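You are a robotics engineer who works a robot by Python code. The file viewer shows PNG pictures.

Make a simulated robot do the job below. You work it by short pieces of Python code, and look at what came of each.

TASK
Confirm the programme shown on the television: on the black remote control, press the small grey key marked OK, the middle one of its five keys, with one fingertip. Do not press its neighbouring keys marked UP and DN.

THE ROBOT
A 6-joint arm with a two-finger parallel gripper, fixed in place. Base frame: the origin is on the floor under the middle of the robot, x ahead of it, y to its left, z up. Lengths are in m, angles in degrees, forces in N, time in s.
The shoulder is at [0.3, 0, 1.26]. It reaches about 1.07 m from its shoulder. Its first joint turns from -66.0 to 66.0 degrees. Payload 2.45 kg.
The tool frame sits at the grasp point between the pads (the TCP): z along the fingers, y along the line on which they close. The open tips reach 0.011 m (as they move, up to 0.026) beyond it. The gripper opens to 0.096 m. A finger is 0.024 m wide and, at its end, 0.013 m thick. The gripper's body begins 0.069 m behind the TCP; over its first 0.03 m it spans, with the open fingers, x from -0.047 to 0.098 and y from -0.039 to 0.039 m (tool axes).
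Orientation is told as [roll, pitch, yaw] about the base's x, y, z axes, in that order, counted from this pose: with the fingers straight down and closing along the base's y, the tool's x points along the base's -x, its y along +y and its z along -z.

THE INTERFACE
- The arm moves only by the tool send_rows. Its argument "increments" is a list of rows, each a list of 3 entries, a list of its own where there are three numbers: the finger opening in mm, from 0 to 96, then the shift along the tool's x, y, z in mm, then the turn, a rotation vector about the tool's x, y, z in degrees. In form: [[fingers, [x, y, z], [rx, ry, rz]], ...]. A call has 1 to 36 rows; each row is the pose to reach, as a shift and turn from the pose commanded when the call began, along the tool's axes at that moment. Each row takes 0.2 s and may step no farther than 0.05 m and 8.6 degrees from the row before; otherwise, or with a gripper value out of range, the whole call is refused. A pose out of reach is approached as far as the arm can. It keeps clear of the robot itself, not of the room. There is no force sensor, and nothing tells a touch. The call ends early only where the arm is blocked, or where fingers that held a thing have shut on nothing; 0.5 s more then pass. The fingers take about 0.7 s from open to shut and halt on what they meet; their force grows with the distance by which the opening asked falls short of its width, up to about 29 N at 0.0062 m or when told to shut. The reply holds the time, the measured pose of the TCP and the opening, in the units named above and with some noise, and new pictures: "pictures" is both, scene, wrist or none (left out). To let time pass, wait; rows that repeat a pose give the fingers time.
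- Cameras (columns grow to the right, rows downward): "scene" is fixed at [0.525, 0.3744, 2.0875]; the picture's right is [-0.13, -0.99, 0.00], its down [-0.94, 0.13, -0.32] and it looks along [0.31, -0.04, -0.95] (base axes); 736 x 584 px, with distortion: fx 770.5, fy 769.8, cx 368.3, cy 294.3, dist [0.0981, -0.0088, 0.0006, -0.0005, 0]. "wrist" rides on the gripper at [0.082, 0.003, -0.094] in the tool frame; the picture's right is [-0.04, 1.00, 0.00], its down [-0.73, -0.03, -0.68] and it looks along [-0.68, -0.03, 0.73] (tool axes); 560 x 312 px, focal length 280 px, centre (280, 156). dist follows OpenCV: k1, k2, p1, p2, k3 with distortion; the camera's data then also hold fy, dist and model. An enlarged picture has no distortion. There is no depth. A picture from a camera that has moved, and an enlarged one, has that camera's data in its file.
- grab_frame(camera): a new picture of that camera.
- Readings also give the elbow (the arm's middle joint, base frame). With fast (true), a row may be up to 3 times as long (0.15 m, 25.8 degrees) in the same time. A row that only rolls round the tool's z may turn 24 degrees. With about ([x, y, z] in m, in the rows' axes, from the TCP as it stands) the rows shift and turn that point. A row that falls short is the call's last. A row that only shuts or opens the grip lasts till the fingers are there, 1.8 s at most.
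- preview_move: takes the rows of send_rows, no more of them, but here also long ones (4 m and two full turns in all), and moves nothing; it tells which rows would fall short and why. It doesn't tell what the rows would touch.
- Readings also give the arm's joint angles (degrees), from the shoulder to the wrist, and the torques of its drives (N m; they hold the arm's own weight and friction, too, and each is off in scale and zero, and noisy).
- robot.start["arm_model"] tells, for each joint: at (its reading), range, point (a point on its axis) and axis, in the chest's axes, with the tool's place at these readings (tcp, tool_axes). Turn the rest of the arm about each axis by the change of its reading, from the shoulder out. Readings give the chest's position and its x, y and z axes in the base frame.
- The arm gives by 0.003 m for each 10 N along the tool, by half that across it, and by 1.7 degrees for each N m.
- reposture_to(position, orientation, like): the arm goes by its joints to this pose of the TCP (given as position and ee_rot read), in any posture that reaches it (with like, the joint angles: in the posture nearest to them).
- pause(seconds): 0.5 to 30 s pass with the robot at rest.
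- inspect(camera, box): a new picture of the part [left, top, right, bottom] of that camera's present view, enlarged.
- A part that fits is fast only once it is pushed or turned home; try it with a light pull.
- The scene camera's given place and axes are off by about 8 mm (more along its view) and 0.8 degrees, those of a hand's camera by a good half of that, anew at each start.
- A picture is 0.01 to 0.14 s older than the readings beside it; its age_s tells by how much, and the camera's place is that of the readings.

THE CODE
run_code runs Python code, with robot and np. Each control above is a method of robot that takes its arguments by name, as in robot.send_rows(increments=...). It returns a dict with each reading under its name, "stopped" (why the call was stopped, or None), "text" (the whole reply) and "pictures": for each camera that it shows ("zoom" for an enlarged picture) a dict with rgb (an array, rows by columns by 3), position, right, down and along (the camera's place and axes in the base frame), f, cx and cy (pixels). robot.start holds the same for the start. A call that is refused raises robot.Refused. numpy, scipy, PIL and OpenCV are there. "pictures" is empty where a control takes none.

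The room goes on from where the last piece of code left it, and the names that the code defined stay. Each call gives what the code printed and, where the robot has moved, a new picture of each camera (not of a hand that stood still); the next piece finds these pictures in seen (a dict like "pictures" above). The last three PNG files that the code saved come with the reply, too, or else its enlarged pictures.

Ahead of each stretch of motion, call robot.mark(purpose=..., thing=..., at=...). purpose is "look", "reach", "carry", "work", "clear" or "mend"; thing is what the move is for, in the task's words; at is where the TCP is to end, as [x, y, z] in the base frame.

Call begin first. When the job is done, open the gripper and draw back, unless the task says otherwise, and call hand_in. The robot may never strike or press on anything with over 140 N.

Request:
begin()

```text
The code runs in /workdir/runs/start0.
time: 0.0
position: [1.0242, 0.0049, 0.8827]
ee_rot: [0.0, 0.1, 0.1]
grip_width: 0.0962
joint angles: [-0.3, 45.6, 0.0, 69.5, 0.0, -115.0, 0.3]
joint torques: [0.5, 35.42, -0.28, 11.54, -0.18, -0.01, -0.13]
elbow: [0.6487, 0.0012, 0.9789]
chest position: [0.3038, 0.0011, 1.2592]
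chest axes: [[1.0, 0.0, -0.0021], [0.0, 1.0, -0.0001], [0.0021, 0.0001, 1.0]]
at 0 s; pictures: scene, wrist
```

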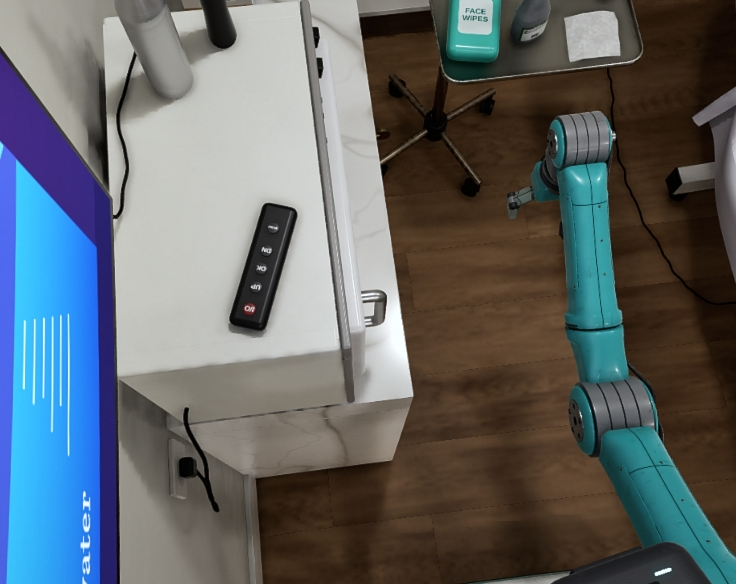

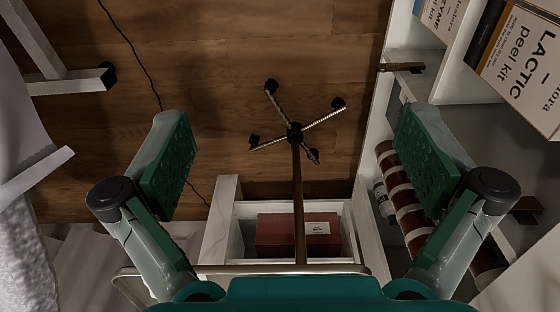

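```python
s=robot.start
print({k:v for k,v in s.items() if k not in('pictures',)})
for k,p in s['pictures'].items(): print(k,{a:b for a,b in p.items() if a!='rgb'})
z=robot.inspect(camera='scene',box=[200,190,330,340])
print({a:b for a,b in z['pictures']['zoom'].items() if a!='rgb'}, z['pictures']['zoom']['rgb'].shape)
z2=robot.inspect(camera='scene',box=[80,0,450,480])
z3=robot.inspect(camera='scene',box=[480,100,640,260])
```

```text
{'stopped': None, 'text': 'time: 0.0\nposition: [1.0242, 0.0049, 0.8827]\nee_rot: [0.0, 0.1, 0.1]\ngrip_width: 0.0962\njoint angles: [-0.3, 45.6, 0.0, 69.5, 0.0, -115.0, 0.3]\njoint torques: [0.5, 35.42, -0.28, 11.54, -0.18, -0.01, -0.13]\nelbow: [0.6487, 0.0012, 0.9789]\nchest position: [0.3038, 0.0011, 1.2592]\nchest axes: [[1.0, 0.0, -0.0021], [0.0, 1.0, -0.0001], [0.0021, 0.0001, 1.0]]', 'time': 0.0, 'position': [1.0242, 0.0049, 0.8827], 'ee_rot': [0.0, 0.1, 0.1], 'grip_width': 0.0962, 'joint angles': [-0.3, 45.6, 0.0, 69.5, 0.0, -115.0, 0.3], 'joint torques': [0.5, 35.42, -0.28, 11.54, -0.18, -0.01, -0.13], 'elbow': [0.6487, 0.0012, 0.9789], 'chest position': [0.3038, 0.0011, 1.2592], 'chest axes': [[1.0, 0.0, -0.0021], [0.0, 1.0, -0.0001], [0.0021, 0.0001, 1.0]], 'arm_model': {'at': [-0.32, 45.57, 0.0, 69.48, 0.0, -114.99, 0.33], 'range': [[-64.0, 64.0], [-84.0, 124.0], [0.0, 0.0], [2.0, 147.0], [-164.0, 164.0], [-115.0, 115.0], [-172.0, 172.0]], 'point': [[-0.0028, -0.0002, 0.101], [-0.0026, -0.0002, 0.001], [0.093, 0.0004, -0.0923], [0.3447, 0.0018, -0.2806], [0.4765, 0.0026, -0.264], [0.7194, 0.0039, -0.1499], [0.7197, 0.0039, -0.2199]], 'axis': [[0.0021, 0.0001, -1.0], [0.0057, -1.0, -0.0001], [0.0, 0.0, 0.0], [0.0057, -1.0, -0.0001], [0.905, 0.0051, 0.4253], [0.0056, -1.0, -0.0001], [0.0031, 0.0001, -1.0]], 'slides': [False, False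, False, False, False, False, False], 'tcp': [0.7201, 0.004, -0.3715], 'tool_axes': [[-1.0, 0.0001, -0.0031], [0.0001, 1.0, 0.0001], [0.0031, 0.0001, -1.0]]}}
scene {'position': array([0.525 , 0.3744, 2.0875]), 'right': array([-0.1327, -0.9912,  0.    ]), 'down': array([-0.9404,  0.1259, -0.3158]), 'along': array([ 0.313 , -0.0419, -0.9488]), 'f': 770.5, 'cx': 368.3, 'cy': 294.3, 'fy': 769.8, 'dist': array([ 0.0981, -0.0088,  0.0006, -0.0005,  0.    ]), 'model': 'radial', 'age_s': 0.031}
wrist {'position': array([0.942 , 0.0084, 0.9782]), 'right': array([3.980e-02, 9.992e-01, 3.000e-04]), 'down': array([ 0.7344, -0.0294,  0.6781]), 'along': array([ 0.6775, -0.0267, -0.735 ]), 'f': 280.5, 'cx': 280.0, 'cy': 156.0, 'age_s': 0.022}
{'position': array([0.525 , 0.3744, 2.0875]), 'right': array([-0.1327, -0.9912,  0.    ]), 'down': array([-0.9404,  0.1259, -0.3158]), 'along': array([ 0.313 , -0.0419, -0.9488]), 'f': 2994.9, 'cx': 767.7, 'cy': 404.8, 'age_s': 0.031} (582, 736, 3)
at 0 s; pictures: 002_zoom.png, 003_zoom.png, 004_zoom.png
```

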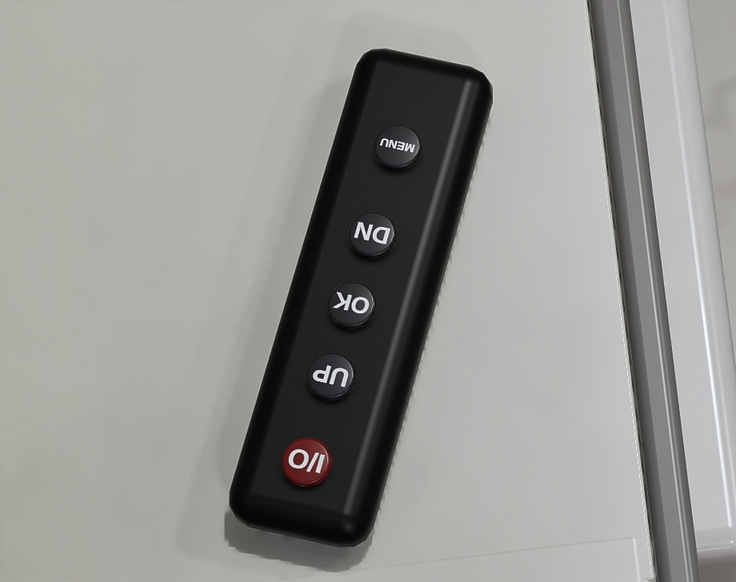

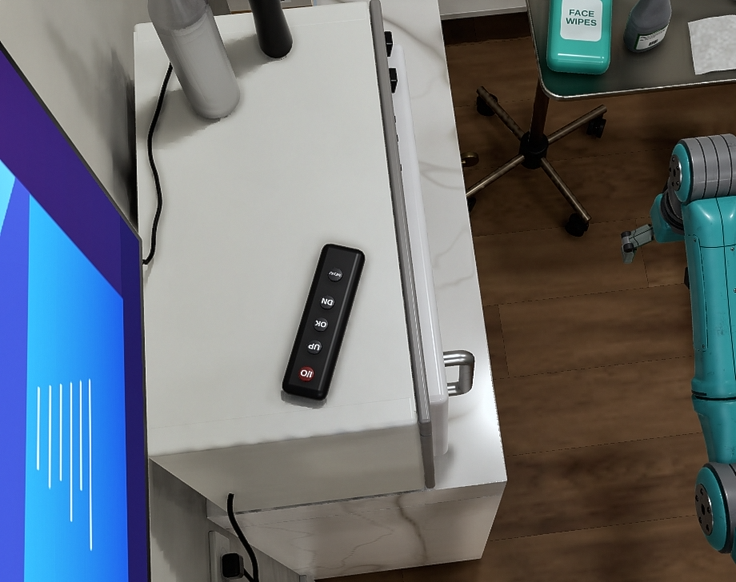

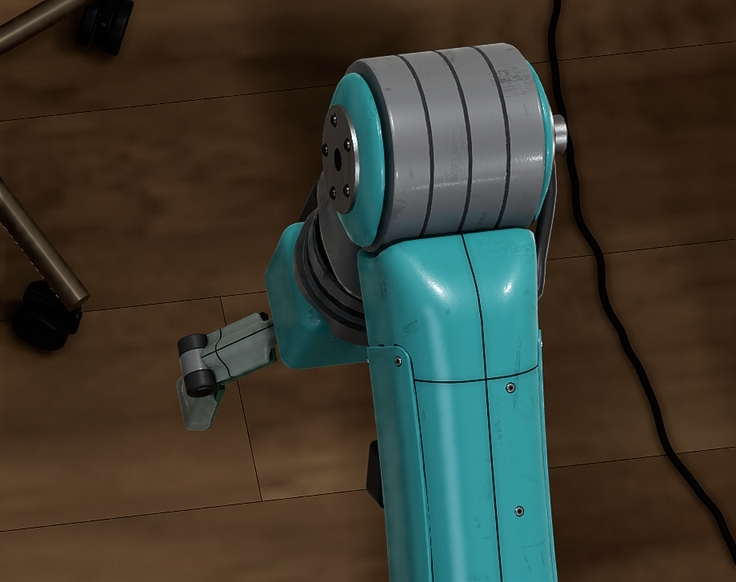

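```python
Z1=z['pictures']['zoom']
za=robot.inspect(camera='scene',box=[280,330,450,480])['pictures']['zoom']
zb=robot.inspect(camera='scene',box=[100,350,290,530])['pictures']['zoom']
zc=robot.inspect(camera='wrist',box=[280,0,560,312])['pictures']['zoom']
for p in (za,zb,zc): print({a:b for a,b in p.items() if a!='rgb'},p['rgb'].shape)
```

```text
{'position': array([0.525 , 0.3744, 2.0875]), 'right': array([-0.1327, -0.9912,  0.    ]), 'down': array([-0.9404,  0.1259, -0.3158]), 'along': array([ 0.313 , -0.0419, -0.9488]), 'f': 3009.4, 'cx': 380.7, 'cy': -139.4, 'age_s': 0.031} (582, 736, 3)
{'position': array([0.525 , 0.3744, 2.0875]), 'right': array([-0.1327, -0.9912,  0.    ]), 'down': array([-0.9404,  0.1259, -0.3158]), 'along': array([ 0.313 , -0.0419, -0.9488]), 'f': 2515.9, 'cx': 927.0, 'cy': -179.9, 'age_s': 0.031} (582, 736, 3)
{'position': array([0.942 , 0.0084, 0.9782]), 'right': array([3.980e-02, 9.992e-01, 3.000e-04]), 'down': array([ 0.7344, -0.0294,  0.6781]), 'along': array([ 0.6775, -0.0267, -0.735 ]), 'f': 280.5, 'cx': 280.0, 'cy': 156.0, 'age_s': 0.022} (312, 560, 3)
at 0 s; pictures: 005_zoom.png, 006_zoom.png, 007_zoom.png
```

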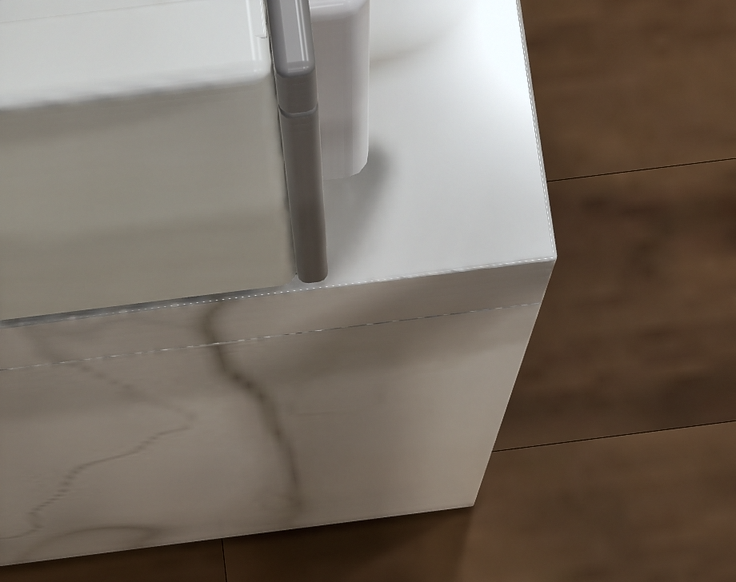

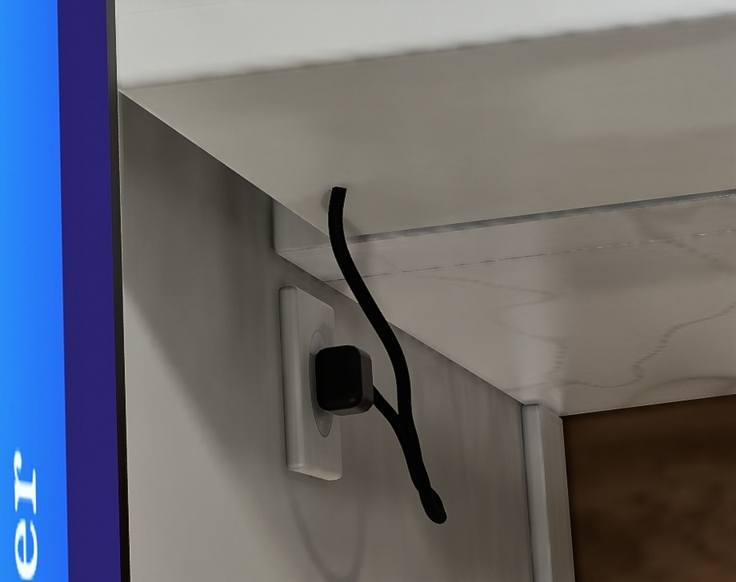

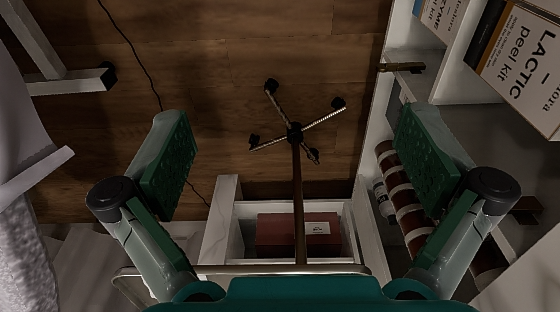

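```python
def ray(p,u,v):
    d=p['right']*(u-p['cx'])/p['f']+p['down']*(v-p['cy'])/p.get('fy',p['f'])+p['along']
    return np.array(p['position']),d/np.linalg.norm(d)
def atz(p,u,v,z):
    o,d=ray(p,u,v); return o+d*(z-o[2])/d[2]
def atx(p,u,v,x):
    o,d=ray(p,u,v); return o+d*(x-o[0])/d[0]
c0=atz(za,473,506,0);print('floor corner',c0)
c1=atx(za,556,259,c0[0]);print('top corner',c1)
a0=atz(za,297,282,c1[2]+0.005);print('appl bottom',a0)
a1=atx(za,272,70,a0[0]);print('appl top',a1)
for h in (1.0,1.05,1.1,1.15,1.2,1.25):
    k=[atz(Z1,*q,h) for q in [(397,146),(372,234),(351,304),(330,376),(307,461)]]
    print(h,k[2],np.linalg.norm(k[1]-k[2]),np.linalg.norm(atz(Z1,425,58,h)-atz(Z1,297,535,h)), np.linalg.norm(atz(Z1,329,304,h)-atz(Z1,374,304,h)))
```

```text
floor corner [0.74524556 0.28137373 0.        ]
top corner [0.74524556 0.2733132  0.88060328]
appl bottom [0.74892394 0.37839125 0.88560328]
appl top [0.74892394 0.37676266 1.2261074 ]
1.0 [0.94591173 0.48078249 1.        ] 0.029916033478550815 0.20150040463807312 0.017417918662615897
1.05 [0.92655946 0.47589134 1.05      ] 0.028540583663444974 0.19223601821793201 0.016617094816058862
1.1 [0.9072072  0.47100019 1.1       ] 0.027165133848339237 0.18297163179779066 0.015816270969501795
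1.15 [0.88785494 0.46610904 1.15      ] 0.025789684033233517 0.1737072453776493 0.01501544712294473
1.2 [0.86850267 0.46121789 1.2       ] 0.024414234218127672 0.164442858957508 0.01421462327638768
1.25 [0.84915041 0.45632674 1.25      ] 0.02303878440302185 0.15517847253736675 0.013413799429830668
at 0 s; pictures: none, as the robot has not moved
```

```python
def plane(p,a,b):
    n=np.cross(ray(p,*a)[1],ray(p,*b)[1]); return n/np.linalg.norm(n)
N=np.array([plane(za,(556,259),(473,506)),plane(zb,(120,91),(330,237)),plane(zb,(274,253),(524,404))])
print(N[:,2]*57.3)
v=np.linalg.svd(N)[2][-1]; v*=-np.sign(v[2]); print(v)
from scipy.spatial.transform import Rotation as R
ax=np.cross(v,[0,0,-1]); Rc=R.from_rotvec(ax).as_matrix()
def corr(p,Rc):
    q=dict(p)
    for k in('right','down','along'): q[k]=Rc@p[k]
    return q
zz=corr(za,Rc)
c0=atz(zz,473,506,0);print('floor corner',c0)
c1=atx(zz,556,259,c0[0]);print('top corner',c1)
a0=atz(zz,297,282,c1[2]+0.005);print('appl bottom',a0)
a1=atx(zz,272,70,a0[0]);print('appl top',a1)
W0=robot.start['pictures']['wrist']
for q in [(391,0),(375,90),(356,180)]: print(atz(W0,*q,0))
zd=robot.inspect(camera='scene',box=[290,0,420,130])['pictures']['zoom']
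ze=robot.inspect(camera='scene',box=[0,0,260,260])['pictures']['zoom']
from PIL import Image
im=(255*(W0['rgb']/255.)**0.6).astype(np.uint8)
Image.fromarray(im).resize((1400,780),Image.LANCZOS).save('w0.png')
Image.fromarray(zd['rgb']).save('zd.png');Image.fromarray(ze['rgb']).save('ze.png')
```

```text
[ 0.46738367 -0.09278985 -0.17921444]
[ 0.00747112  0.00538343 -0.9999576 ]
floor corner [0.72954207 0.27018562 0.        ]
top corner [0.72954207 0.27021687 0.91776973]
appl bottom [0.73300723 0.37199654 0.92276973]
appl top [0.73300723 0.37222023 1.26205799]
[1.19254211 0.3471228  0.        ]
[1.50869733 0.35686116 0.        ]
[2.02745742 0.35741417 0.        ]
at 0 s; pictures: w0.png, zd.png, ze.png
```

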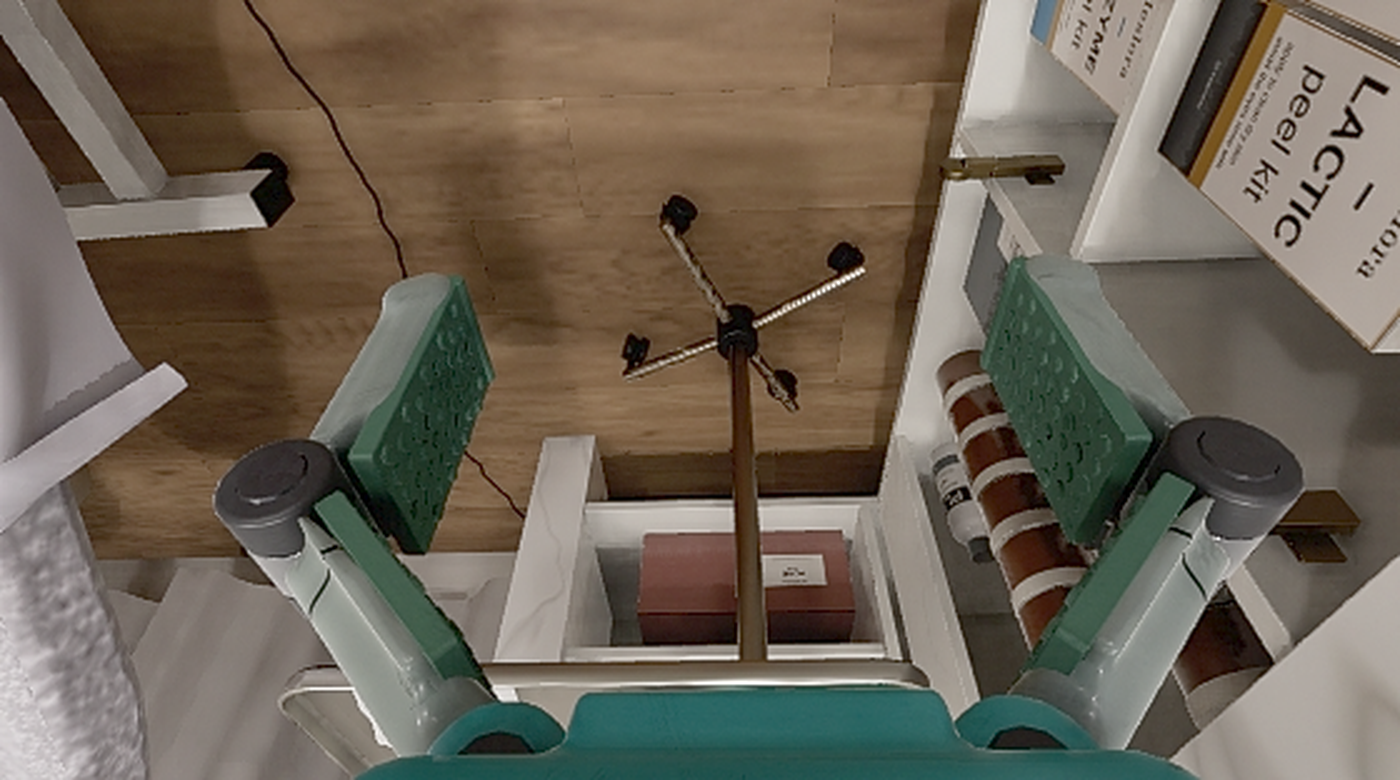

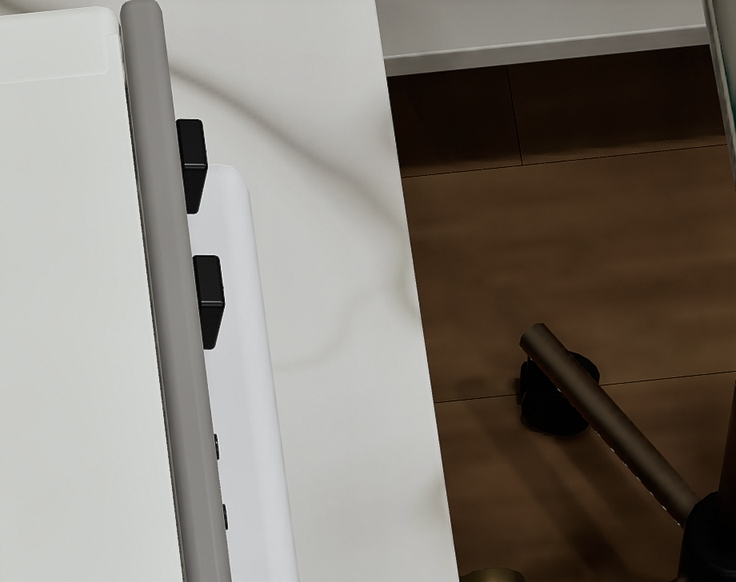

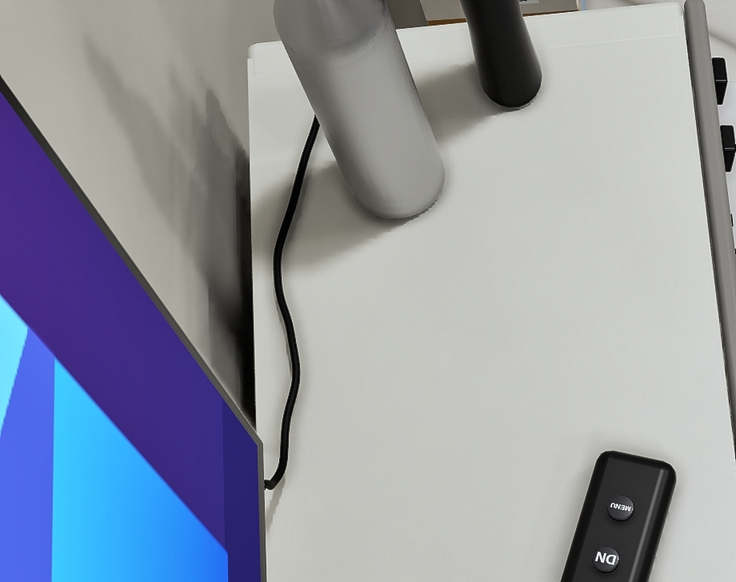

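```python
from scipy.optimize import least_squares
am=robot.start['arm_model']; CH=np.array(robot.start['chest position']); CA=np.array(robot.start['chest axes']).T
q0=np.array(am['at']); PT=np.array(am['point']); AX=np.array(am['axis']); RG=np.array(am['range'])
def fk(q):
    Rm=np.eye(3); t=np.zeros(3); pts=[]
    for i in range(7):
        pts.append(Rm@PT[i]+t)
        if i==2: continue
        Ri=R.from_rotvec(AX[i]/np.linalg.norm(AX[i])*np.radians(q[i]-q0[i])).as_matrix()
        t=t+Rm@(PT[i]-Ri@PT[i]); Rm=Rm@Ri
    p=Rm@np.array(am['tcp'])+t; T=Rm@np.array(am['tool_axes']).T
    return CH+CA@p, CA@T, np.array([CH+CA@x for x in pts])
print(fk(q0))
idx=[0,1,3,4,5,6]
def ik(p,T,qi):
    def f(x):
        q=np.zeros(7); q[idx]=x; a,b,_=fk(q)
        return np.r_[(a-p)*10,R.from_matrix(b@T.T).as_rotvec()]
    r=least_squares(f,np.array(qi,float)[idx]); q=np.zeros(7); q[idx]=r.x; return q,np.linalg.norm(r.fun)
T0=np.diag([-1.,1,-1])
def ori(az,tilt,roll):
    return R.from_euler('z',az,degrees=True).as_matrix()@R.from_euler('y',-tilt,degrees=True).as_matrix()@T0@R.from_euler('z',roll,degrees=True).as_matrix()
def boxd(P,lo,hi): return np.linalg.norm(np.maximum(np.maximum(lo-P,P-hi),0),axis=-1)
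H=1.26
boxes=[(np.array([0.73,0.355,0.9]),np.array([1.2,0.65,H])),(np.array([0.75,0.335,0.9]),np.array([1.2,0.65,H-0.05])),(np.array([0.77,0.30,0.9]),np.array([0.86,0.65,H-0.1])),(np.array([0.73,0.27,0]),np.array([2,0.65,0.92]))]
def clear(q):
    p,T,P=fk(q); s=np.linspace(0,1,30)[:,None]
    fa=P[4]+(P[5]-P[4])*s; el=P[3]+(P[4]-P[3])*s; hd=P[5]+(p-0.1*T[:,2]-P[5])*s
    return [round(min(boxd(X,*b).min() for b in boxes),3) for X in (el,fa,hd)]
K=np.array([0.835,0.45,H+0.02])
for az in (10,25,40,55,70,85,100):
    for tilt in range(30,80,2):
        T=ori(az,tilt,0); p=K-T[:,2]*0.026+[0,0,0.01]
        q,e=ik(p,T,[-40,30,0,90,0,-100,0])
        if e<1e-3 and abs(q[5])<113.5:
            print(az,tilt,q.round(0),clear(q),fk(q)[2][5].round(3)); break
zf=robot.inspect(camera='wrist',box=[380,85,530,235])['pictures']['zoom']
zg=robot.inspect(camera='wrist',box=[75,95,225,245])['pictures']['zoom']
zh=robot.inspect(camera='scene',box=[490,170,560,230])['pictures']['zoom']
```

```text
(array([1.02311985, 0.00506285, 0.88618739]), array([[-1.00000651e+00,  1.00210000e-04,  1.00000000e-03],
       [ 9.96900000e-05,  1.00000001e+00,  0.00000000e+00],
       [-1.00001000e-03, -2.10000000e-07, -1.00000652e+00]]), array([[3.01212100e-01, 9.10100000e-04, 1.36020590e+00],
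       [3.01202100e-01, 9.00100000e-04, 1.26020548e+00],
       [3.96606170e-01, 1.49077000e-03, 1.16670466e+00],
       [6.47910740e-01, 2.87194000e-03, 9.77875950e-01],
       [7.79745600e-01, 3.67360000e-03, 9.94199090e-01],
       [1.02288521e+00, 4.98501000e-03, 1.10778887e+00],
       [1.02303821e+00, 4.97801000e-03, 1.03778824e+00]]))
10 56 [ -51.   57.    0.  109.  -37. -113.   10.] [np.float64(0.137), np.float64(0.121), np.float64(0.1)] [0.633 0.414 1.428]
25 58 [ -46.   55.    0.  115.  -20. -113.    4.] [np.float64(0.121), np.float64(0.105), np.float64(0.097)] [0.645 0.361 1.421]
40 58 [ -40.   55.    0.  117.   -0. -113.    0.] [np.float64(0.109), np.float64(0.092), np.float64(0.097)] [0.674 0.315 1.421]
55 58 [ -34.   55.    0.  115.   19. -113.   -4.] [np.float64(0.106), np.float64(0.1), np.float64(0.097)] [0.715 0.278 1.421]
70 56 [ -29.   57.    0.  109.   36. -113.  -10.] [np.float64(0.095), np.float64(0.095), np.float64(0.101)] [0.765 0.257 1.428]
85 56 [ -25.   59.    0.  102.   51. -113.  -18.] [np.float64(0.098), np.float64(0.098), np.float64(0.101)] [0.817 0.246 1.428]
100 58 [ -23.   61.    0.   93.   64. -113.  -27.] [np.float64(0.105), np.float64(0.105), np.float64(0.097)] [0.872 0.243 1.421]
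at 0 s; pictures: 010_zoom.png, 011_zoom.png, 012_zoom.png
```

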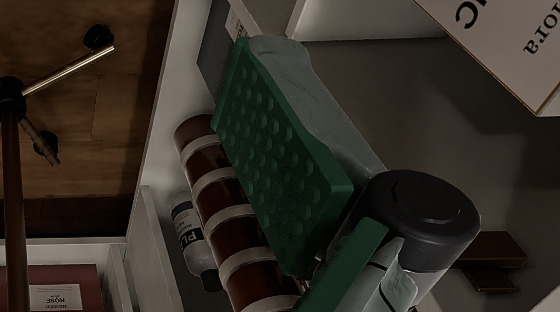

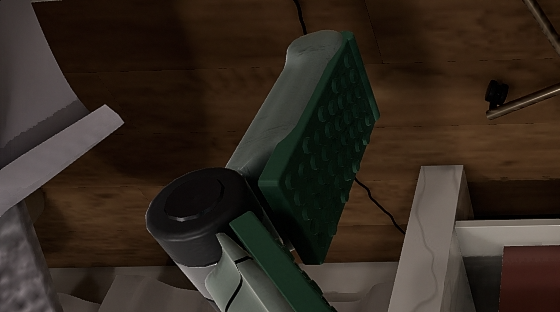

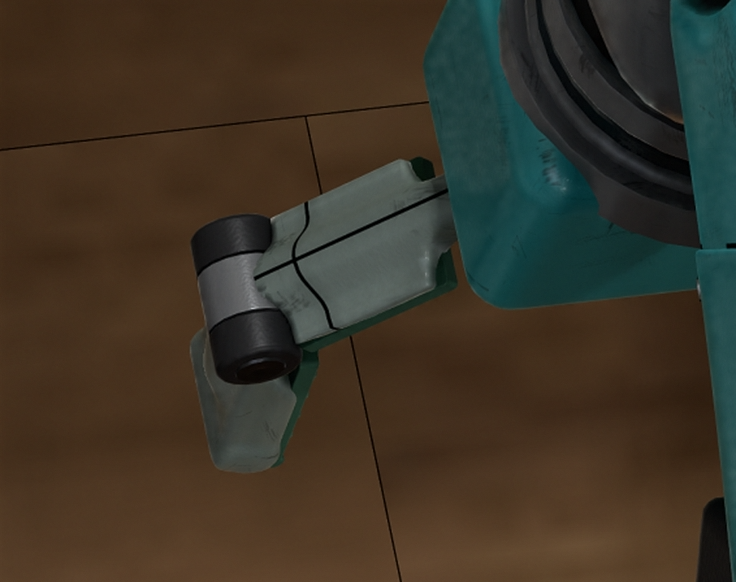

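```python
def aty(p,u,v,y):
    o,d=ray(p,u,v); return o+d*(y-o[1])/d[1]
print('counter edge',aty(W0,1170/2.5,765/2.5,0.27),aty(W0,1400/2.5,558/2.5,0.27))
print('slab lower edge scene',atx(zz,541,303,c0[0]), atx(za,541,303,0.745))
def pose(r):
    return np.array(r['position']), R.from_euler('xyz',r['ee_rot'],degrees=True).as_matrix()@T0
p0,Ts=pose(robot.start)
for q in [(240,38),(212,124),(283,275),(333,190)]: print('R',(Ts.T@(aty(zf,*q,p0[1]+0.048)-p0)).round(4))
for q in [(352,32),(381,115),(323,263),(277,183)]: print('L',(Ts.T@(aty(zg,*q,p0[1]-0.048)-p0)).round(4))
# TV corner etc
Zc=corr(Z1,Rc)
print('key',atz(Zc,351,304,1.28),atz(Zc,397,146,1.28)-atz(Zc,307,461,1.28))
print('appl rear',atz(corr(ze,Rc),249,48,1.26),'bottle',atz(corr(ze,Rc),400,215,1.26))
for y in (0.58,0.6,0.62): print('tv corner',aty(corr(ze,Rc),263,440,y))
for dz in (0,0.03,0.06,0.1,0.14):
    for tilt in range(50,85):
        T=ori(65,tilt,90); p=K-T[:,2]*0.026+[0,0,0.01+dz]
        q,e=ik(p,T,[-30,57,0,109,36,-113,80])
        if e<1e-3 and abs(q[5])<112:
            print(dz,tilt,p.round(3),q.round(0),clear(q)); break
```

```text
counter edge [1.39945538 0.27       0.82298556] [1.18446077 0.27       0.82285754]
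slab lower edge scene [0.72954207 0.27030977 0.81616888] [0.745      0.27444167 0.78179761]
R [ 0.0242  0.048  -0.0058]
R [ 0.0036  0.048  -0.0052]
R [ 0.0042  0.048  -0.0422]
R [ 0.0243  0.048  -0.0428]
L [ 0.0047 -0.048   0.0249]
L [-0.0238 -0.048   0.0264]
L [-0.0191 -0.048  -0.0253]
L [ 0.0069 -0.048  -0.0262]
key [0.8304647  0.44878645 1.28      ] [ 0.09229796 -0.03419434  0.        ]
appl rear [1.1906172  0.61205861 1.26      ] bottle [1.07249306 0.53440316 1.26      ]
tv corner [0.89096585 0.58       1.37163143]
tv corner [0.92656564 0.6        1.30199441]
tv corner [0.96216543 0.62       1.23235739]
0 58 [0.826 0.43  1.304] [ -30.   56.    0.  112.   31. -112.   83.] [np.float64(0.1), np.float64(0.098), np.float64(0.097)]
0.03 60 [0.825 0.43  1.333] [ -30.   58.    0.  111.   32. -112.   84.] [np.float64(0.097), np.float64(0.097), np.float64(0.123)]
0.06 62 [0.825 0.429 1.362] [ -30.   61.    0.  111.   33. -111.   85.] [np.float64(0.1), np.float64(0.1), np.float64(0.149)]
0.1 63 [0.825 0.429 1.402] [ -29.   66.    0.  108.   34. -112.   86.] [np.float64(0.106), np.float64(0.108), np.float64(0.187)]
0.14 65 [0.825 0.429 1.441] [ -29.   70.    0.  106.   35. -111.   87.] [np.float64(0.113), np.float64(0.117), np.float64(0.223)]
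at 0 s; pictures: none, as the robot has not moved
```

```python
Th=ori(66,63,90); ph=np.array([0.815,0.415,1.395])
qh,e=ik(ph,Th,[-30,57,0,109,36,-113,80]); print(qh.round(1),e)
def sm(s): s=np.clip(s,0,1); return s*s*(3-2*s)
body=np.array([[x,y,z] for x in(-0.047,0.11) for y in(-0.045,0.045) for z in(-0.069,-0.12)]+[[0,y,0.026] for y in(-0.013,0.013)])
def rows_from(poses,pc,Tc,grip):
    out=[]
    for i,(p,T) in enumerate(poses):
        g=grip[i] if hasattr(grip,'__len__') else grip
        out.append([float(g),(Tc.T@(p-pc)*1000).round(2).tolist(),R.from_matrix(Tc.T@T).as_rotvec(degrees=True).round(3).tolist()])
    return out
n=22; poses=[]; pf0,Tf0,_=fk(q0); pp,Tp=p0,Ts
for i in range(1,n+1):
    s=i/n; q=q0+(qh-q0)*sm(s/0.95)
    for j in (0,4): q[j]=q0[j]+(qh[j]-q0[j])*sm((s-0.3)/0.7)
    q[5]=q0[5]+(qh[5]-q0[5])*sm(s/0.4)
    p,T,P=fk(q); p=p+(p0-pf0)*(1-sm(s)); T=R.from_matrix(T).as_matrix(); poses.append((p,T))
    B=p+body@T.T
    print(i,p.round(3),round(np.linalg.norm(p-pp),3),round(np.degrees(R.from_matrix(Tp.T@T).magnitude()),1),[float(c) for c in clear(q)],round(min(boxd(B,*b).min() for b in boxes),3)); pp,Tp=p,T
rows=rows_from(poses,p0,Ts,0)
print(robot.preview_move(increments=rows)['text'])
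```

```text
[ -28.3   64.5    0.   110.9   36.4 -113.3   86.9] 1.3597470907806597e-08
1 [1.026 0.005 0.886] 0.004 0.9 [0.275, 0.277, 0.274] 0.222
2 [1.03  0.005 0.896] 0.011 2.1 [0.276, 0.278, 0.277] 0.22
3 [1.036 0.005 0.912] 0.017 3.3 [0.278, 0.281, 0.281] 0.218
4 [1.043 0.005 0.933] 0.022 4.4 [0.28, 0.284, 0.289] 0.216
5 [1.051 0.005 0.958] 0.027 5.3 [0.282, 0.288, 0.3] 0.217
6 [1.058 0.005 0.988] 0.031 6.0 [0.284, 0.294, 0.314] 0.221
7 [1.063 0.006 1.021] 0.034 6.5 [0.286, 0.295, 0.329] 0.228
8 [1.067 0.017 1.057] 0.037 6.4 [0.285, 0.29, 0.32] 0.215
9 [1.068 0.038 1.094] 0.043 6.2 [0.28, 0.278, 0.302] 0.196
10 [1.064 0.068 1.133] 0.049 6.1 [0.266, 0.263, 0.278] 0.174
11 [1.056 0.104 1.171] 0.053 6.2 [0.249, 0.246, 0.252] 0.14
12 [1.043 0.145 1.208] 0.057 6.2 [0.229, 0.227, 0.229] 0.112
13 [1.023 0.188 1.244] 0.059 6.2 [0.207, 0.207, 0.209] 0.093
14 [0.999 0.23  1.278] 0.059 6.1 [0.186, 0.186, 0.188] 0.089
15 [0.97  0.27  1.308] 0.058 5.9 [0.166, 0.166, 0.175] 0.076
16 [0.939 0.307 1.334] 0.055 5.6 [0.15, 0.15, 0.17] 0.062
17 [0.907 0.339 1.356] 0.05 5.1 [0.136, 0.137, 0.171] 0.071
18 [0.877 0.365 1.373] 0.044 4.6 [0.126, 0.128, 0.174] 0.089
19 [0.851 0.386 1.385] 0.036 3.8 [0.12, 0.122, 0.179] 0.101
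20 [0.831 0.401 1.393] 0.026 3.0 [0.115, 0.119, 0.182] 0.109
21 [0.819 0.411 1.395] 0.016 2.0 [0.112, 0.117, 0.182] 0.112
22 [0.815 0.415 1.395] 0.005 0.8 [0.111, 0.116, 0.182] 0.112
every row is in reach
at 0 s; pictures: scene, wrist
```

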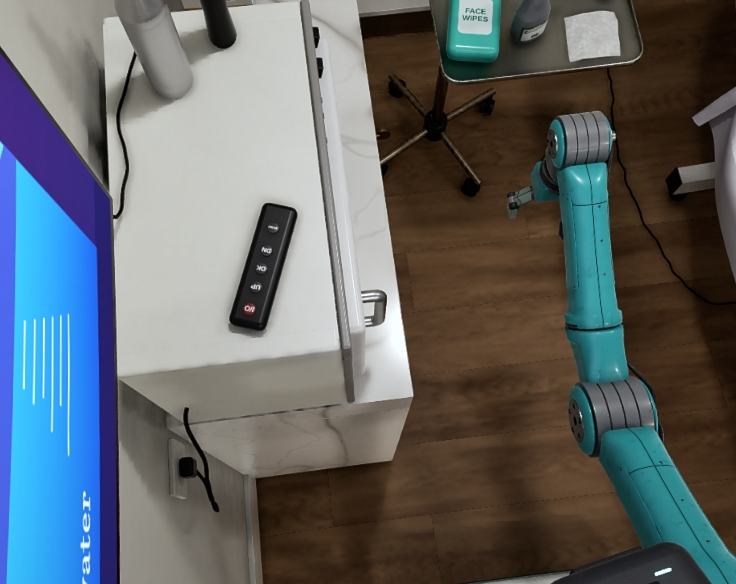

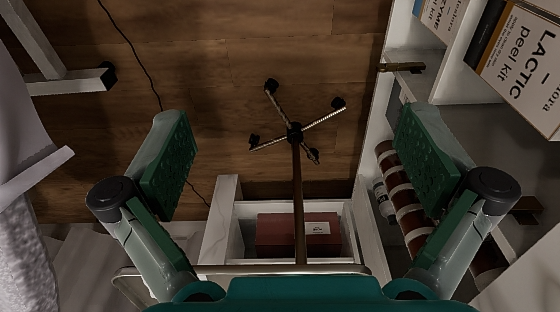

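```python
n=31; poses=[]; pp,Tp=p0,Ts; st=[]; cl=[]
for i in range(1,n+1):
    s=i/n; q=q0+(qh-q0)*sm(s/0.9)
    for j in (0,4): q[j]=q0[j]+(qh[j]-q0[j])*sm((s-0.33)/0.67)
    q[5]=q0[5]+(qh[5]-q0[5])*sm(s/0.4)
    p,T,P=fk(q); p=p+(p0-pf0)*(1-sm(s)); T=R.from_matrix(T).as_matrix(); poses.append((p,T))
    B=p+body@T.T; st.append(np.linalg.norm(p-pp)); cl.append(min(boxd(B,*b).min() for b in boxes)); pp=p
print(max(st),min(cl)); assert max(st)<0.05 and min(cl)>0.07
rows=rows_from(poses,p0,Ts,[96]*4+[0]*(n-4))
robot.mark(purpose='reach',thing='OK key of the black remote control',at=ph.tolist())
r1=robot.send_rows(increments=rows,pictures='both'); print(r1['text'],r1['stopped'])
```

```text
0.04269698700221316 0.08397939308544797
time: 7.3
position: [0.8145, 0.4157, 1.3974]
ee_rot: [63.0, -0.1, -24.0]
grip_width: 0.0003
joint angles: [-28.6, 64.9, 0.0, 110.9, 36.2, -113.7, 87.0]
joint torques: [0.82, 33.02, -0.4, 4.22, -0.06, 1.4, -0.08]
elbow: [0.6697, 0.1982, 1.1085]
joints allow a turn about the tool's z of: [80.0, -260.0]
chest position: [0.3026, 0.0015, 1.2593]
chest axes: [[1.0, 0.0, -0.0019], [0.0, 1.0, -0.0007], [0.0019, 0.0007, 1.0]] None
at 7 s; pictures: scene, wrist
```

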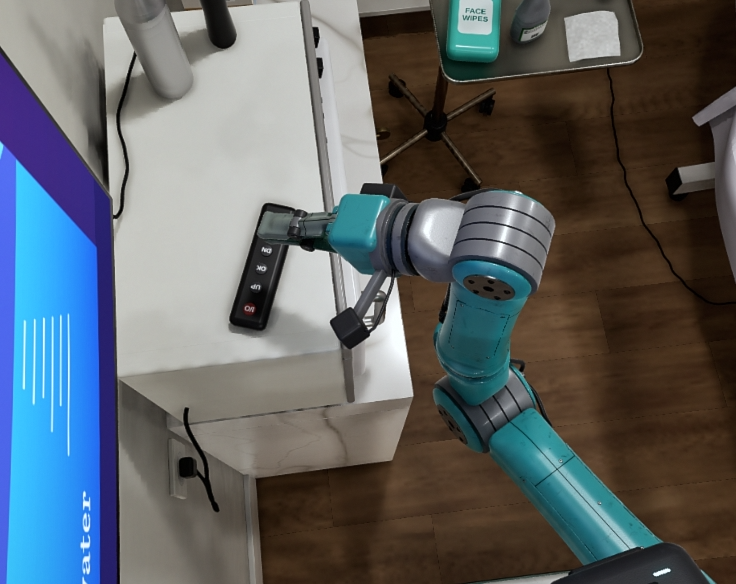

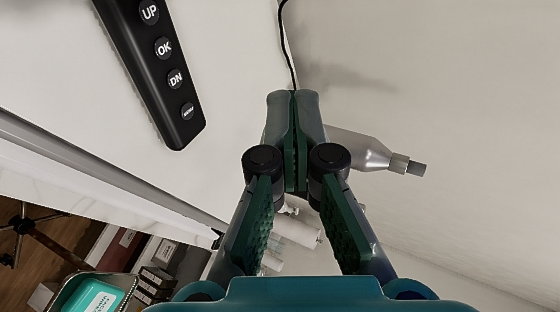

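```python
W1=r1['pictures']['wrist']; S1=r1['pictures']['scene']
print({a:b for a,b in W1.items() if a!='rgb'})
def crop(p,box,s,name,g=0.7):
    im=(255*(p['rgb']/255.)**g).astype(np.uint8)
    Image.fromarray(im).crop(box).resize(((box[2]-box[0])*s,(box[3]-box[1])*s),Image.BICUBIC).save(name)
w1k=robot.inspect(camera='wrist',box=[110,0,230,125])['pictures']['zoom']
w1f=robot.inspect(camera='wrist',box=[235,80,355,200])['pictures']['zoom']
s1f=robot.inspect(camera='scene',box=[225,195,345,300])['pictures']['zoom']
for p in (w1k,w1f,s1f): print(p['f'],p['cx'],p['cy'],p['rgb'].shape)
crop(w1k,(0,0,560,312),2,'a.png');crop(w1f,(0,0,560,312),2,'b.png',0.55);crop(s1f,(0,0,736,582),1,'c.png')
```

```text
{'position': array([0.7054, 0.3745, 1.4427]), 'right': array([0.2216, 0.402 , 0.8885]), 'down': array([ 0.4194, -0.8618,  0.2853]), 'along': array([ 0.8804,  0.3094, -0.3595]), 'f': 280.5, 'cx': 280.0, 'cy': 156.0, 'age_s': 0.046}
700.1 554.6 389.4 (312, 560, 3)
729.2 241.0 197.6 (312, 560, 3)
4275.1 828.5 550.7 (582, 736, 3)
at 7 s; pictures: a.png, b.png, c.png
```

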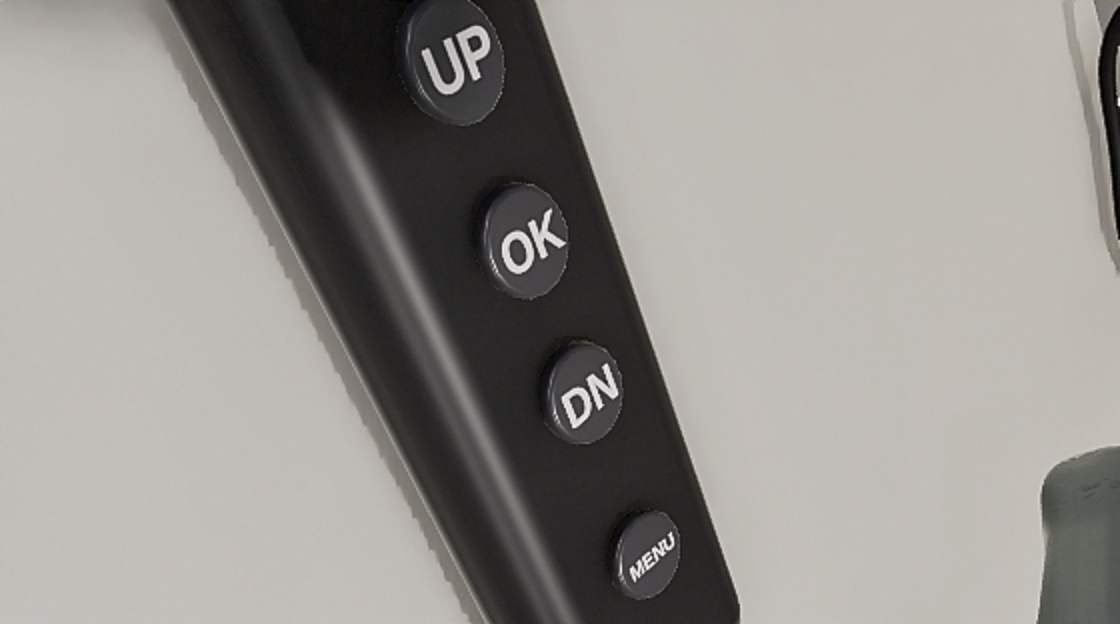

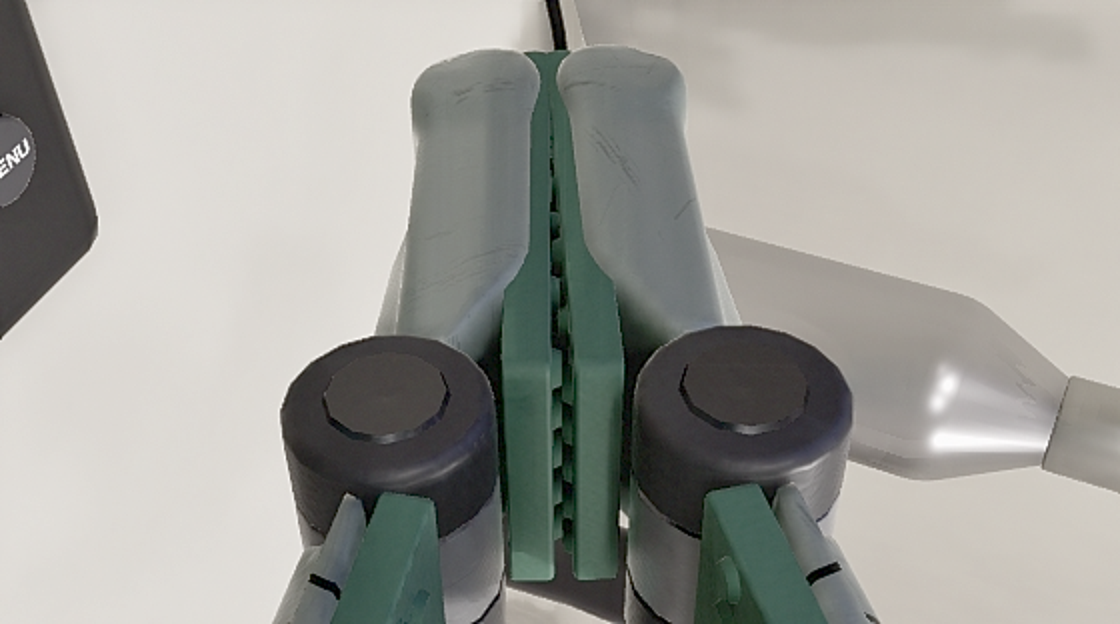

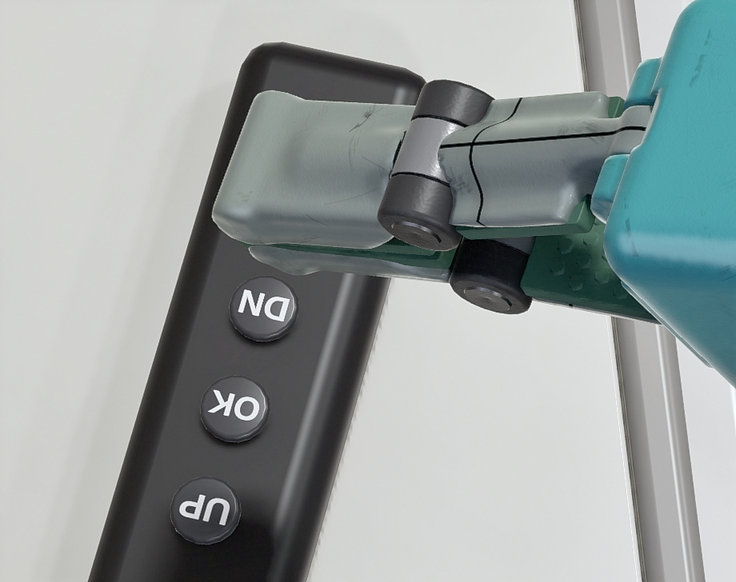

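```python
p1,T1=pose(r1)
# wrist camera in tool axes
cW=T1.T@(W1['position']-p1); RW=T1.T@np.array([W1['right'],W1['down'],W1['along']]).T
print(cW, Ts.T@(W0['position']-p0)); cW=np.array([0.082,0.003,-0.094])
RW=R.from_matrix(RW).as_matrix()
cS=S1['position']; RS=R.from_matrix(np.array([S1['right'],S1['down'],S1['along']]).T).as_matrix()
def nrm(p,u,v,s=1): return np.array([(u/s-p['cx'])/p['f'],(v/s-p['cy'])/p['f']])
hand={0:(p0,Ts),1:(p1,T1)}
# obs: (cam, pose index, name, normalised xy, sigma)
obs=[]
for nme,q in zip(['MENU','DN','OK','UP'],[(397.5,145.5),(372,233.5),(351,303.5),(330.5,375.5)]): obs.append(('S',0,nme,nrm(Z1,*q),0.0005))
for nme,q in zip(['MENU','DN','OK','UP'],[(651,555),(588,394),(531,242),(457,61)]): obs.append(('W',1,nme,nrm(w1k,*q,2),0.002))
obs+=[('W',1,'kc-',nrm(w1f,386,393,2),0.002),('W',1,'kc+',nrm(w1f,745,386,2),0.002),('S',1,'kc+',nrm(s1f,419,235),0.001),('S',1,'kc-',nrm(s1f,489,299),0.001),
('W',0,'ko+',nrm(zf,421,200),0.003),('W',0,'ko-',nrm(zg,192,193),0.003),
('W',1,'tc',nrm(w1f,548,51,2),0.002),('W',0,'to++',nrm(zf,243,37),0.004),('W',0,'to+-',nrm(zg,352,32),0.004),('W',0,'to-+',nrm(zf,211,124),0.004),('W',0,'to--',nrm(zg,381,115),0.004),
('W',1,'b+',nrm(w1f,563,369,2),0.003),('W',1,'b-',nrm(w1f,565,580,2),0.003)]
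import cv2
def und(u,v): return cv2.undistortPoints(np.array([[[u,v]]],float),np.array([[770.5,0,368.3],[0,769.8,294.3],[0,0,1]]),S1['dist'])[0,0]
obs+=[('S',0,'hub',und(435,121),0.003),('W',0,'hub',nrm(W0,295,133),0.006),('W',1,'hub',nrm(W1,21,224),0.008),
('S',0,'wh',und(471,187),0.003),('W',0,'wh',nrm(W0,271.5,85),0.006),('S',0,'wh2',und(486,104),0.003),('W',0,'wh2',nrm(W0,254,139),0.006)]
Ncam=N@RS
def solve(obs,verbose=True):
    hk=sorted(hand)
    def unpack(x):
        S=(cS+x[0:3],R.from_rotvec(x[3:6]).as_matrix()@RS); W=(cW+x[6:9],R.from_rotvec(x[9:12]).as_matrix()@RW)
        xk,yk,zk,dz,xp,zp,xb,zb=x[12:20]
        F={'kc+':[xk,yk,zk],'kc-':[xk,-yk,zk],'ko+':[xk,yk+.048,zk-dz],'ko-':[xk,-yk-.048,zk-dz],'tc':[xp,0,zp],'b+':[xb,0,zb],'b-':[-xb,0,zb]}
        for a in '+-':
            for b in '+-': F['to'+a+b]=[xp*int(a+'1'),.0485*int(b+'1'),zp-dz]
        Pw={k:np.array([x[21+2*i],x[22+2*i],x[20]]) for i,k in enumerate(['MENU','DN','OK','UP'])}
        for i,k in enumerate(['hub','wh','wh2']): Pw[k]=x[29+3*i:32+3*i]
        Hd={k:(hand[k][0]+x[38+6*i:41+6*i],R.from_rotvec(x[41+6*i:44+6*i]).as_matrix()@hand[k][1]) for i,k in enumerate(hk)}
        return S,W,F,Pw,Hd
    def res(x):
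        S,W,F,Pw,Hd=unpack(x); out=[]
        for c,i,nme,uv,sg in obs:
            p,T=Hd[i]; X=Pw[nme] if nme in Pw else p+T@np.array(F[nme])
            o,Rm=S if c=='S' else (p+T@W[0],T@W[1])
            d=Rm.T@(X-o); out+=list((d[:2]/d[2]-uv)/sg)
        out+=list(x[0:3]/0.006)+list(x[3:6]/0.009)+list(x[6:9]/0.004)+list(x[9:12]/0.007)+[(x[17]-0.0255)/0.001]
        out+=list((Ncam@S[1].T)[:,2]/0.002)
        out+=list((x[38:].reshape(-1,6)/np.array([.0005]*3+[.0015]*3)).ravel())
        return np.array(out)
    x0=np.r_[np.zeros(12),.016,.012,-.02,.015,.011,.026,.011,-.02,1.28,.875,.432,.85,.441,.83,.449,.81,.456,1.5,.1,.1,1.3,0,.03,1.6,-.1,.03,np.zeros(6*len(hk))]
    r=least_squares(res,x0,x_scale=0.01,loss='soft_l1',f_scale=2); x=r.x
    sd=np.sqrt(np.diag(np.linalg.inv(r.jac.T@r.jac)))
    if verbose:
        print('scene',x[:3].round(4),np.degrees(x[3:6]).round(2),'wrist',x[6:9].round(4),np.degrees(x[9:12]).round(2)); print('finger',x[12:20].round(4))
        print([(o[0],o[1],o[2],r.fun[2*i:2*i+2].round(1).tolist()) for i,o in enumerate(obs)])
        print('sd OK',sd[[25,26,20]].round(4))
    return unpack(x)
S,W,F,Pw,Hd=solve(obs); print({k:v.round(4) for k,v in Pw.items()})
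d=Pw['MENU']-Pw['UP']; print(np.degrees(np.arctan2(d[1],d[0])),np.linalg.norm(Pw['OK']-Pw['UP']),np.linalg.norm(Pw['OK']-Pw['DN']))
```

```text
[ 0.08283107  0.00325833 -0.09370559] [ 0.08236032  0.00364346 -0.0953564 ]
scene [-0.0056  0.0045 -0.0052] [-0.29  0.46  0.36] wrist [-0.0018 -0.005   0.0008] [ 0.39 -0.33  0.03]
finger [ 0.0137  0.012  -0.0215  0.0137  0.0122  0.0254  0.0115 -0.017 ]
[('S', 0, 'MENU', [-0.3, -0.1]), ('S', 0, 'DN', [-0.1, -0.0]), ('S', 0, 'OK', [-0.1, -0.1]), ('S', 0, 'UP', [0.6, -0.0]), ('W', 1, 'MENU', [-0.4, 0.1]), ('W', 1, 'DN', [-0.1, 0.0]), ('W', 1, 'OK', [-0.1, -0.0]), ('W', 1, 'UP', [0.4, -0.3]), ('W', 1, 'kc-', [-0.4, 0.1]), ('W', 1, 'kc+', [-0.3, -0.3]), ('S', 1, 'kc+', [-0.2, 0.2]), ('S', 1, 'kc-', [-0.0, 0.2]), ('W', 0, 'ko+', [1.2, -0.2]), ('W', 0, 'ko-', [2.0, 0.6]), ('W', 1, 'tc', [0.1, 0.3]), ('W', 0, 'to++', [-1.6, -0.0]), ('W', 0, 'to+-', [-0.3, -1.1]), ('W', 0, 'to-+', [0.4, 0.7]), ('W', 0, 'to--', [-1.0, -0.3]), ('W', 1, 'b+', [-0.3, 0.0]), ('W', 1, 'b-', [-0.5, 0.0]), ('S', 0, 'hub', [-0.2, 1.0]), ('W', 0, 'hub', [-0.6, 0.5]), ('W', 1, 'hub', [0.5, -0.0]), ('S', 0, 'wh', [-0.1, 0.3]), ('W', 0, 'wh', [-0.2, 0.3]), ('S', 0, 'wh2', [-0.1, 0.0]), ('W', 0, 'wh2', [-0.1, 0.1])]
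sd OK [0.0014 0.0013 0.0017]
{'MENU': array([0.8651, 0.437 , 1.2888]), 'DN': array([0.8391, 0.4465, 1.2888]), 'OK': array([0.8188, 0.4541, 1.2888]), 'UP': array([0.7981, 0.4613, 1.2888]), 'hub': array([1.6734, 0.0221, 0.0598]), 'wh': array([ 1.4818, -0.0631, -0.0022]), 'wh2': array([ 1.7723, -0.163 , -0.0331])}
-19.966994377725197 0.02190158439238908 0.02167257504008921
at 7 s; pictures: none, as the robot has not moved
```

```python
def wtool(p,u,v,s,x):
    d=W[1]@np.r_[nrm(p,u,v,s),1]; return W[0]+d*(x-W[0][0])/d[0]
for q in [(412,100),(416,76),(432,63),(480,48),(686,95),(680,68)]: print(q,wtool(w1f,*q,2,0.010).round(4))
tip=np.array([0.010,-0.0120,0.0240])
Tp_=ori(68,60,70); print(Tp_.round(3))
OK=Pw['OK'].copy(); uax=(Pw['UP']-Pw['DN']); uax/=np.linalg.norm(uax)
pre=OK+uax*0.001+[0,0,0.016]-Tp_@tip
q,e=ik(pre,Tp_,r1['joint angles']); print(pre,q.round(1),e,clear(q))
from scipy.spatial.transform import Slerp
pc,Tc=poses[-1]
def line(pa,Ta,pb,Tb,n):
    sl=Slerp([0,1],R.from_matrix([Ta,Tb])); return [(pa+(pb-pa)*sm(i/n),sl(sm(i/n)).as_matrix()) for i in range(1,n+1)]
print('cmd-meas',pc-p1)
ps=line(pc,Tc,pre,Tp_,9); rows=rows_from(ps,pc,Tc,0)
print(robot.preview_move(increments=rows)['text'])
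for i in range(4):
    g=robot.grab_frame(camera='wrist'); print(g.get('position'),g.get('ee_rot'),g['pictures']['wrist']['position'])
```

```text
(412, 100) [ 0.01   -0.0124  0.0214]
(416, 76) [ 0.01   -0.0123  0.0256]
(432, 63) [ 0.01   -0.0108  0.0278]
(480, 48) [ 0.01   -0.0064  0.0303]
(686, 95) [0.01   0.0122 0.0209]
(680, 68) [0.01   0.0121 0.0255]
[[-0.935 -0.141  0.324]
 [ 0.193  0.564  0.803]
 [-0.296  0.814 -0.5  ]]
[0.8177224  0.44004599 1.32949215] [ -30.4   58.2    0.   110.8   34.5 -111.1   62.8] 8.17670218876938e-09 [np.float64(0.095), np.float64(0.095), np.float64(0.119)]
cmd-meas [ 0.0005 -0.0007 -0.0024]
every row is in reach
None None [0.7054 0.3745 1.4427]
None None [0.7054 0.3745 1.4427]
None None [0.7054 0.3745 1.4427]
None None [0.7054 0.3745 1.4427]
at 7 s; pictures: scene, wrist
```

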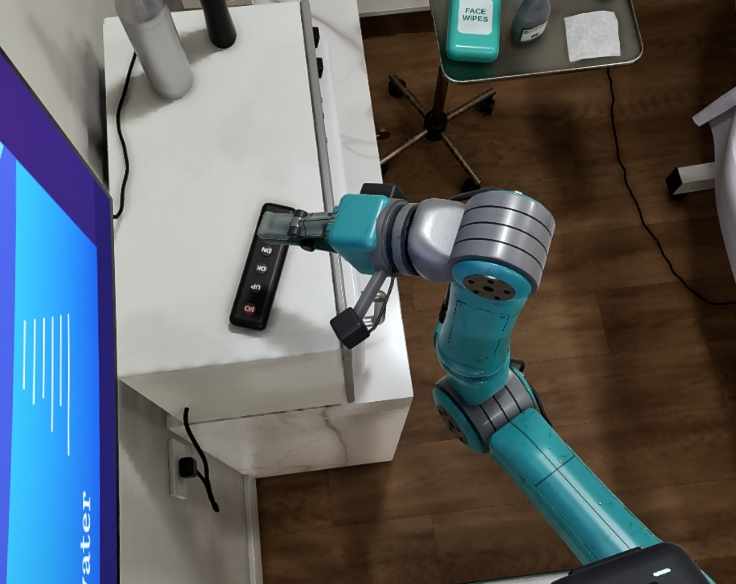

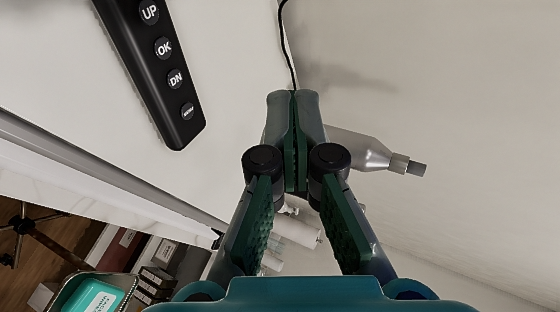

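```python
pa,Ta=Hd[1]
ps=line(pa,Tc,pre,Tp_,9); rows=rows_from(ps,pa,Tc,0)
robot.mark(purpose='reach',thing='OK key of the black remote control',at=pre.tolist())
r2=robot.send_rows(increments=rows,pictures='both'); print(r2['text'],r2['stopped'])
w2=robot.inspect(camera='wrist',box=[190,40,330,150])['pictures']['zoom']
s2=robot.inspect(camera='scene',box=[220,210,340,315])['pictures']['zoom']
crop(w2,(0,0,560,312),2,'a.png',0.6);crop(s2,(0,0,736,582),1,'c.png')
```

```text
time: 9.4
position: [0.8182, 0.4384, 1.3288]
ee_rot: [58.6, -17.0, -11.8]
grip_width: 0.0003
joint angles: [-30.3, 58.2, 0.0, 111.2, 34.7, -111.1, 63.1]
joint torques: [0.89, 32.87, -0.36, 5.79, 0.03, 1.37, -0.05]
elbow: [0.6438, 0.205, 1.0631]
joints allow a turn about the tool's z of: [110.0, -230.0]
chest position: [0.3027, 0.0015, 1.2592]
chest axes: [[1.0, 0.0, -0.0019], [0.0, 1.0, -0.0007], [0.0019, 0.0007, 1.0]] None
at 9 s; pictures: scene, wrist, a.png, c.png
```

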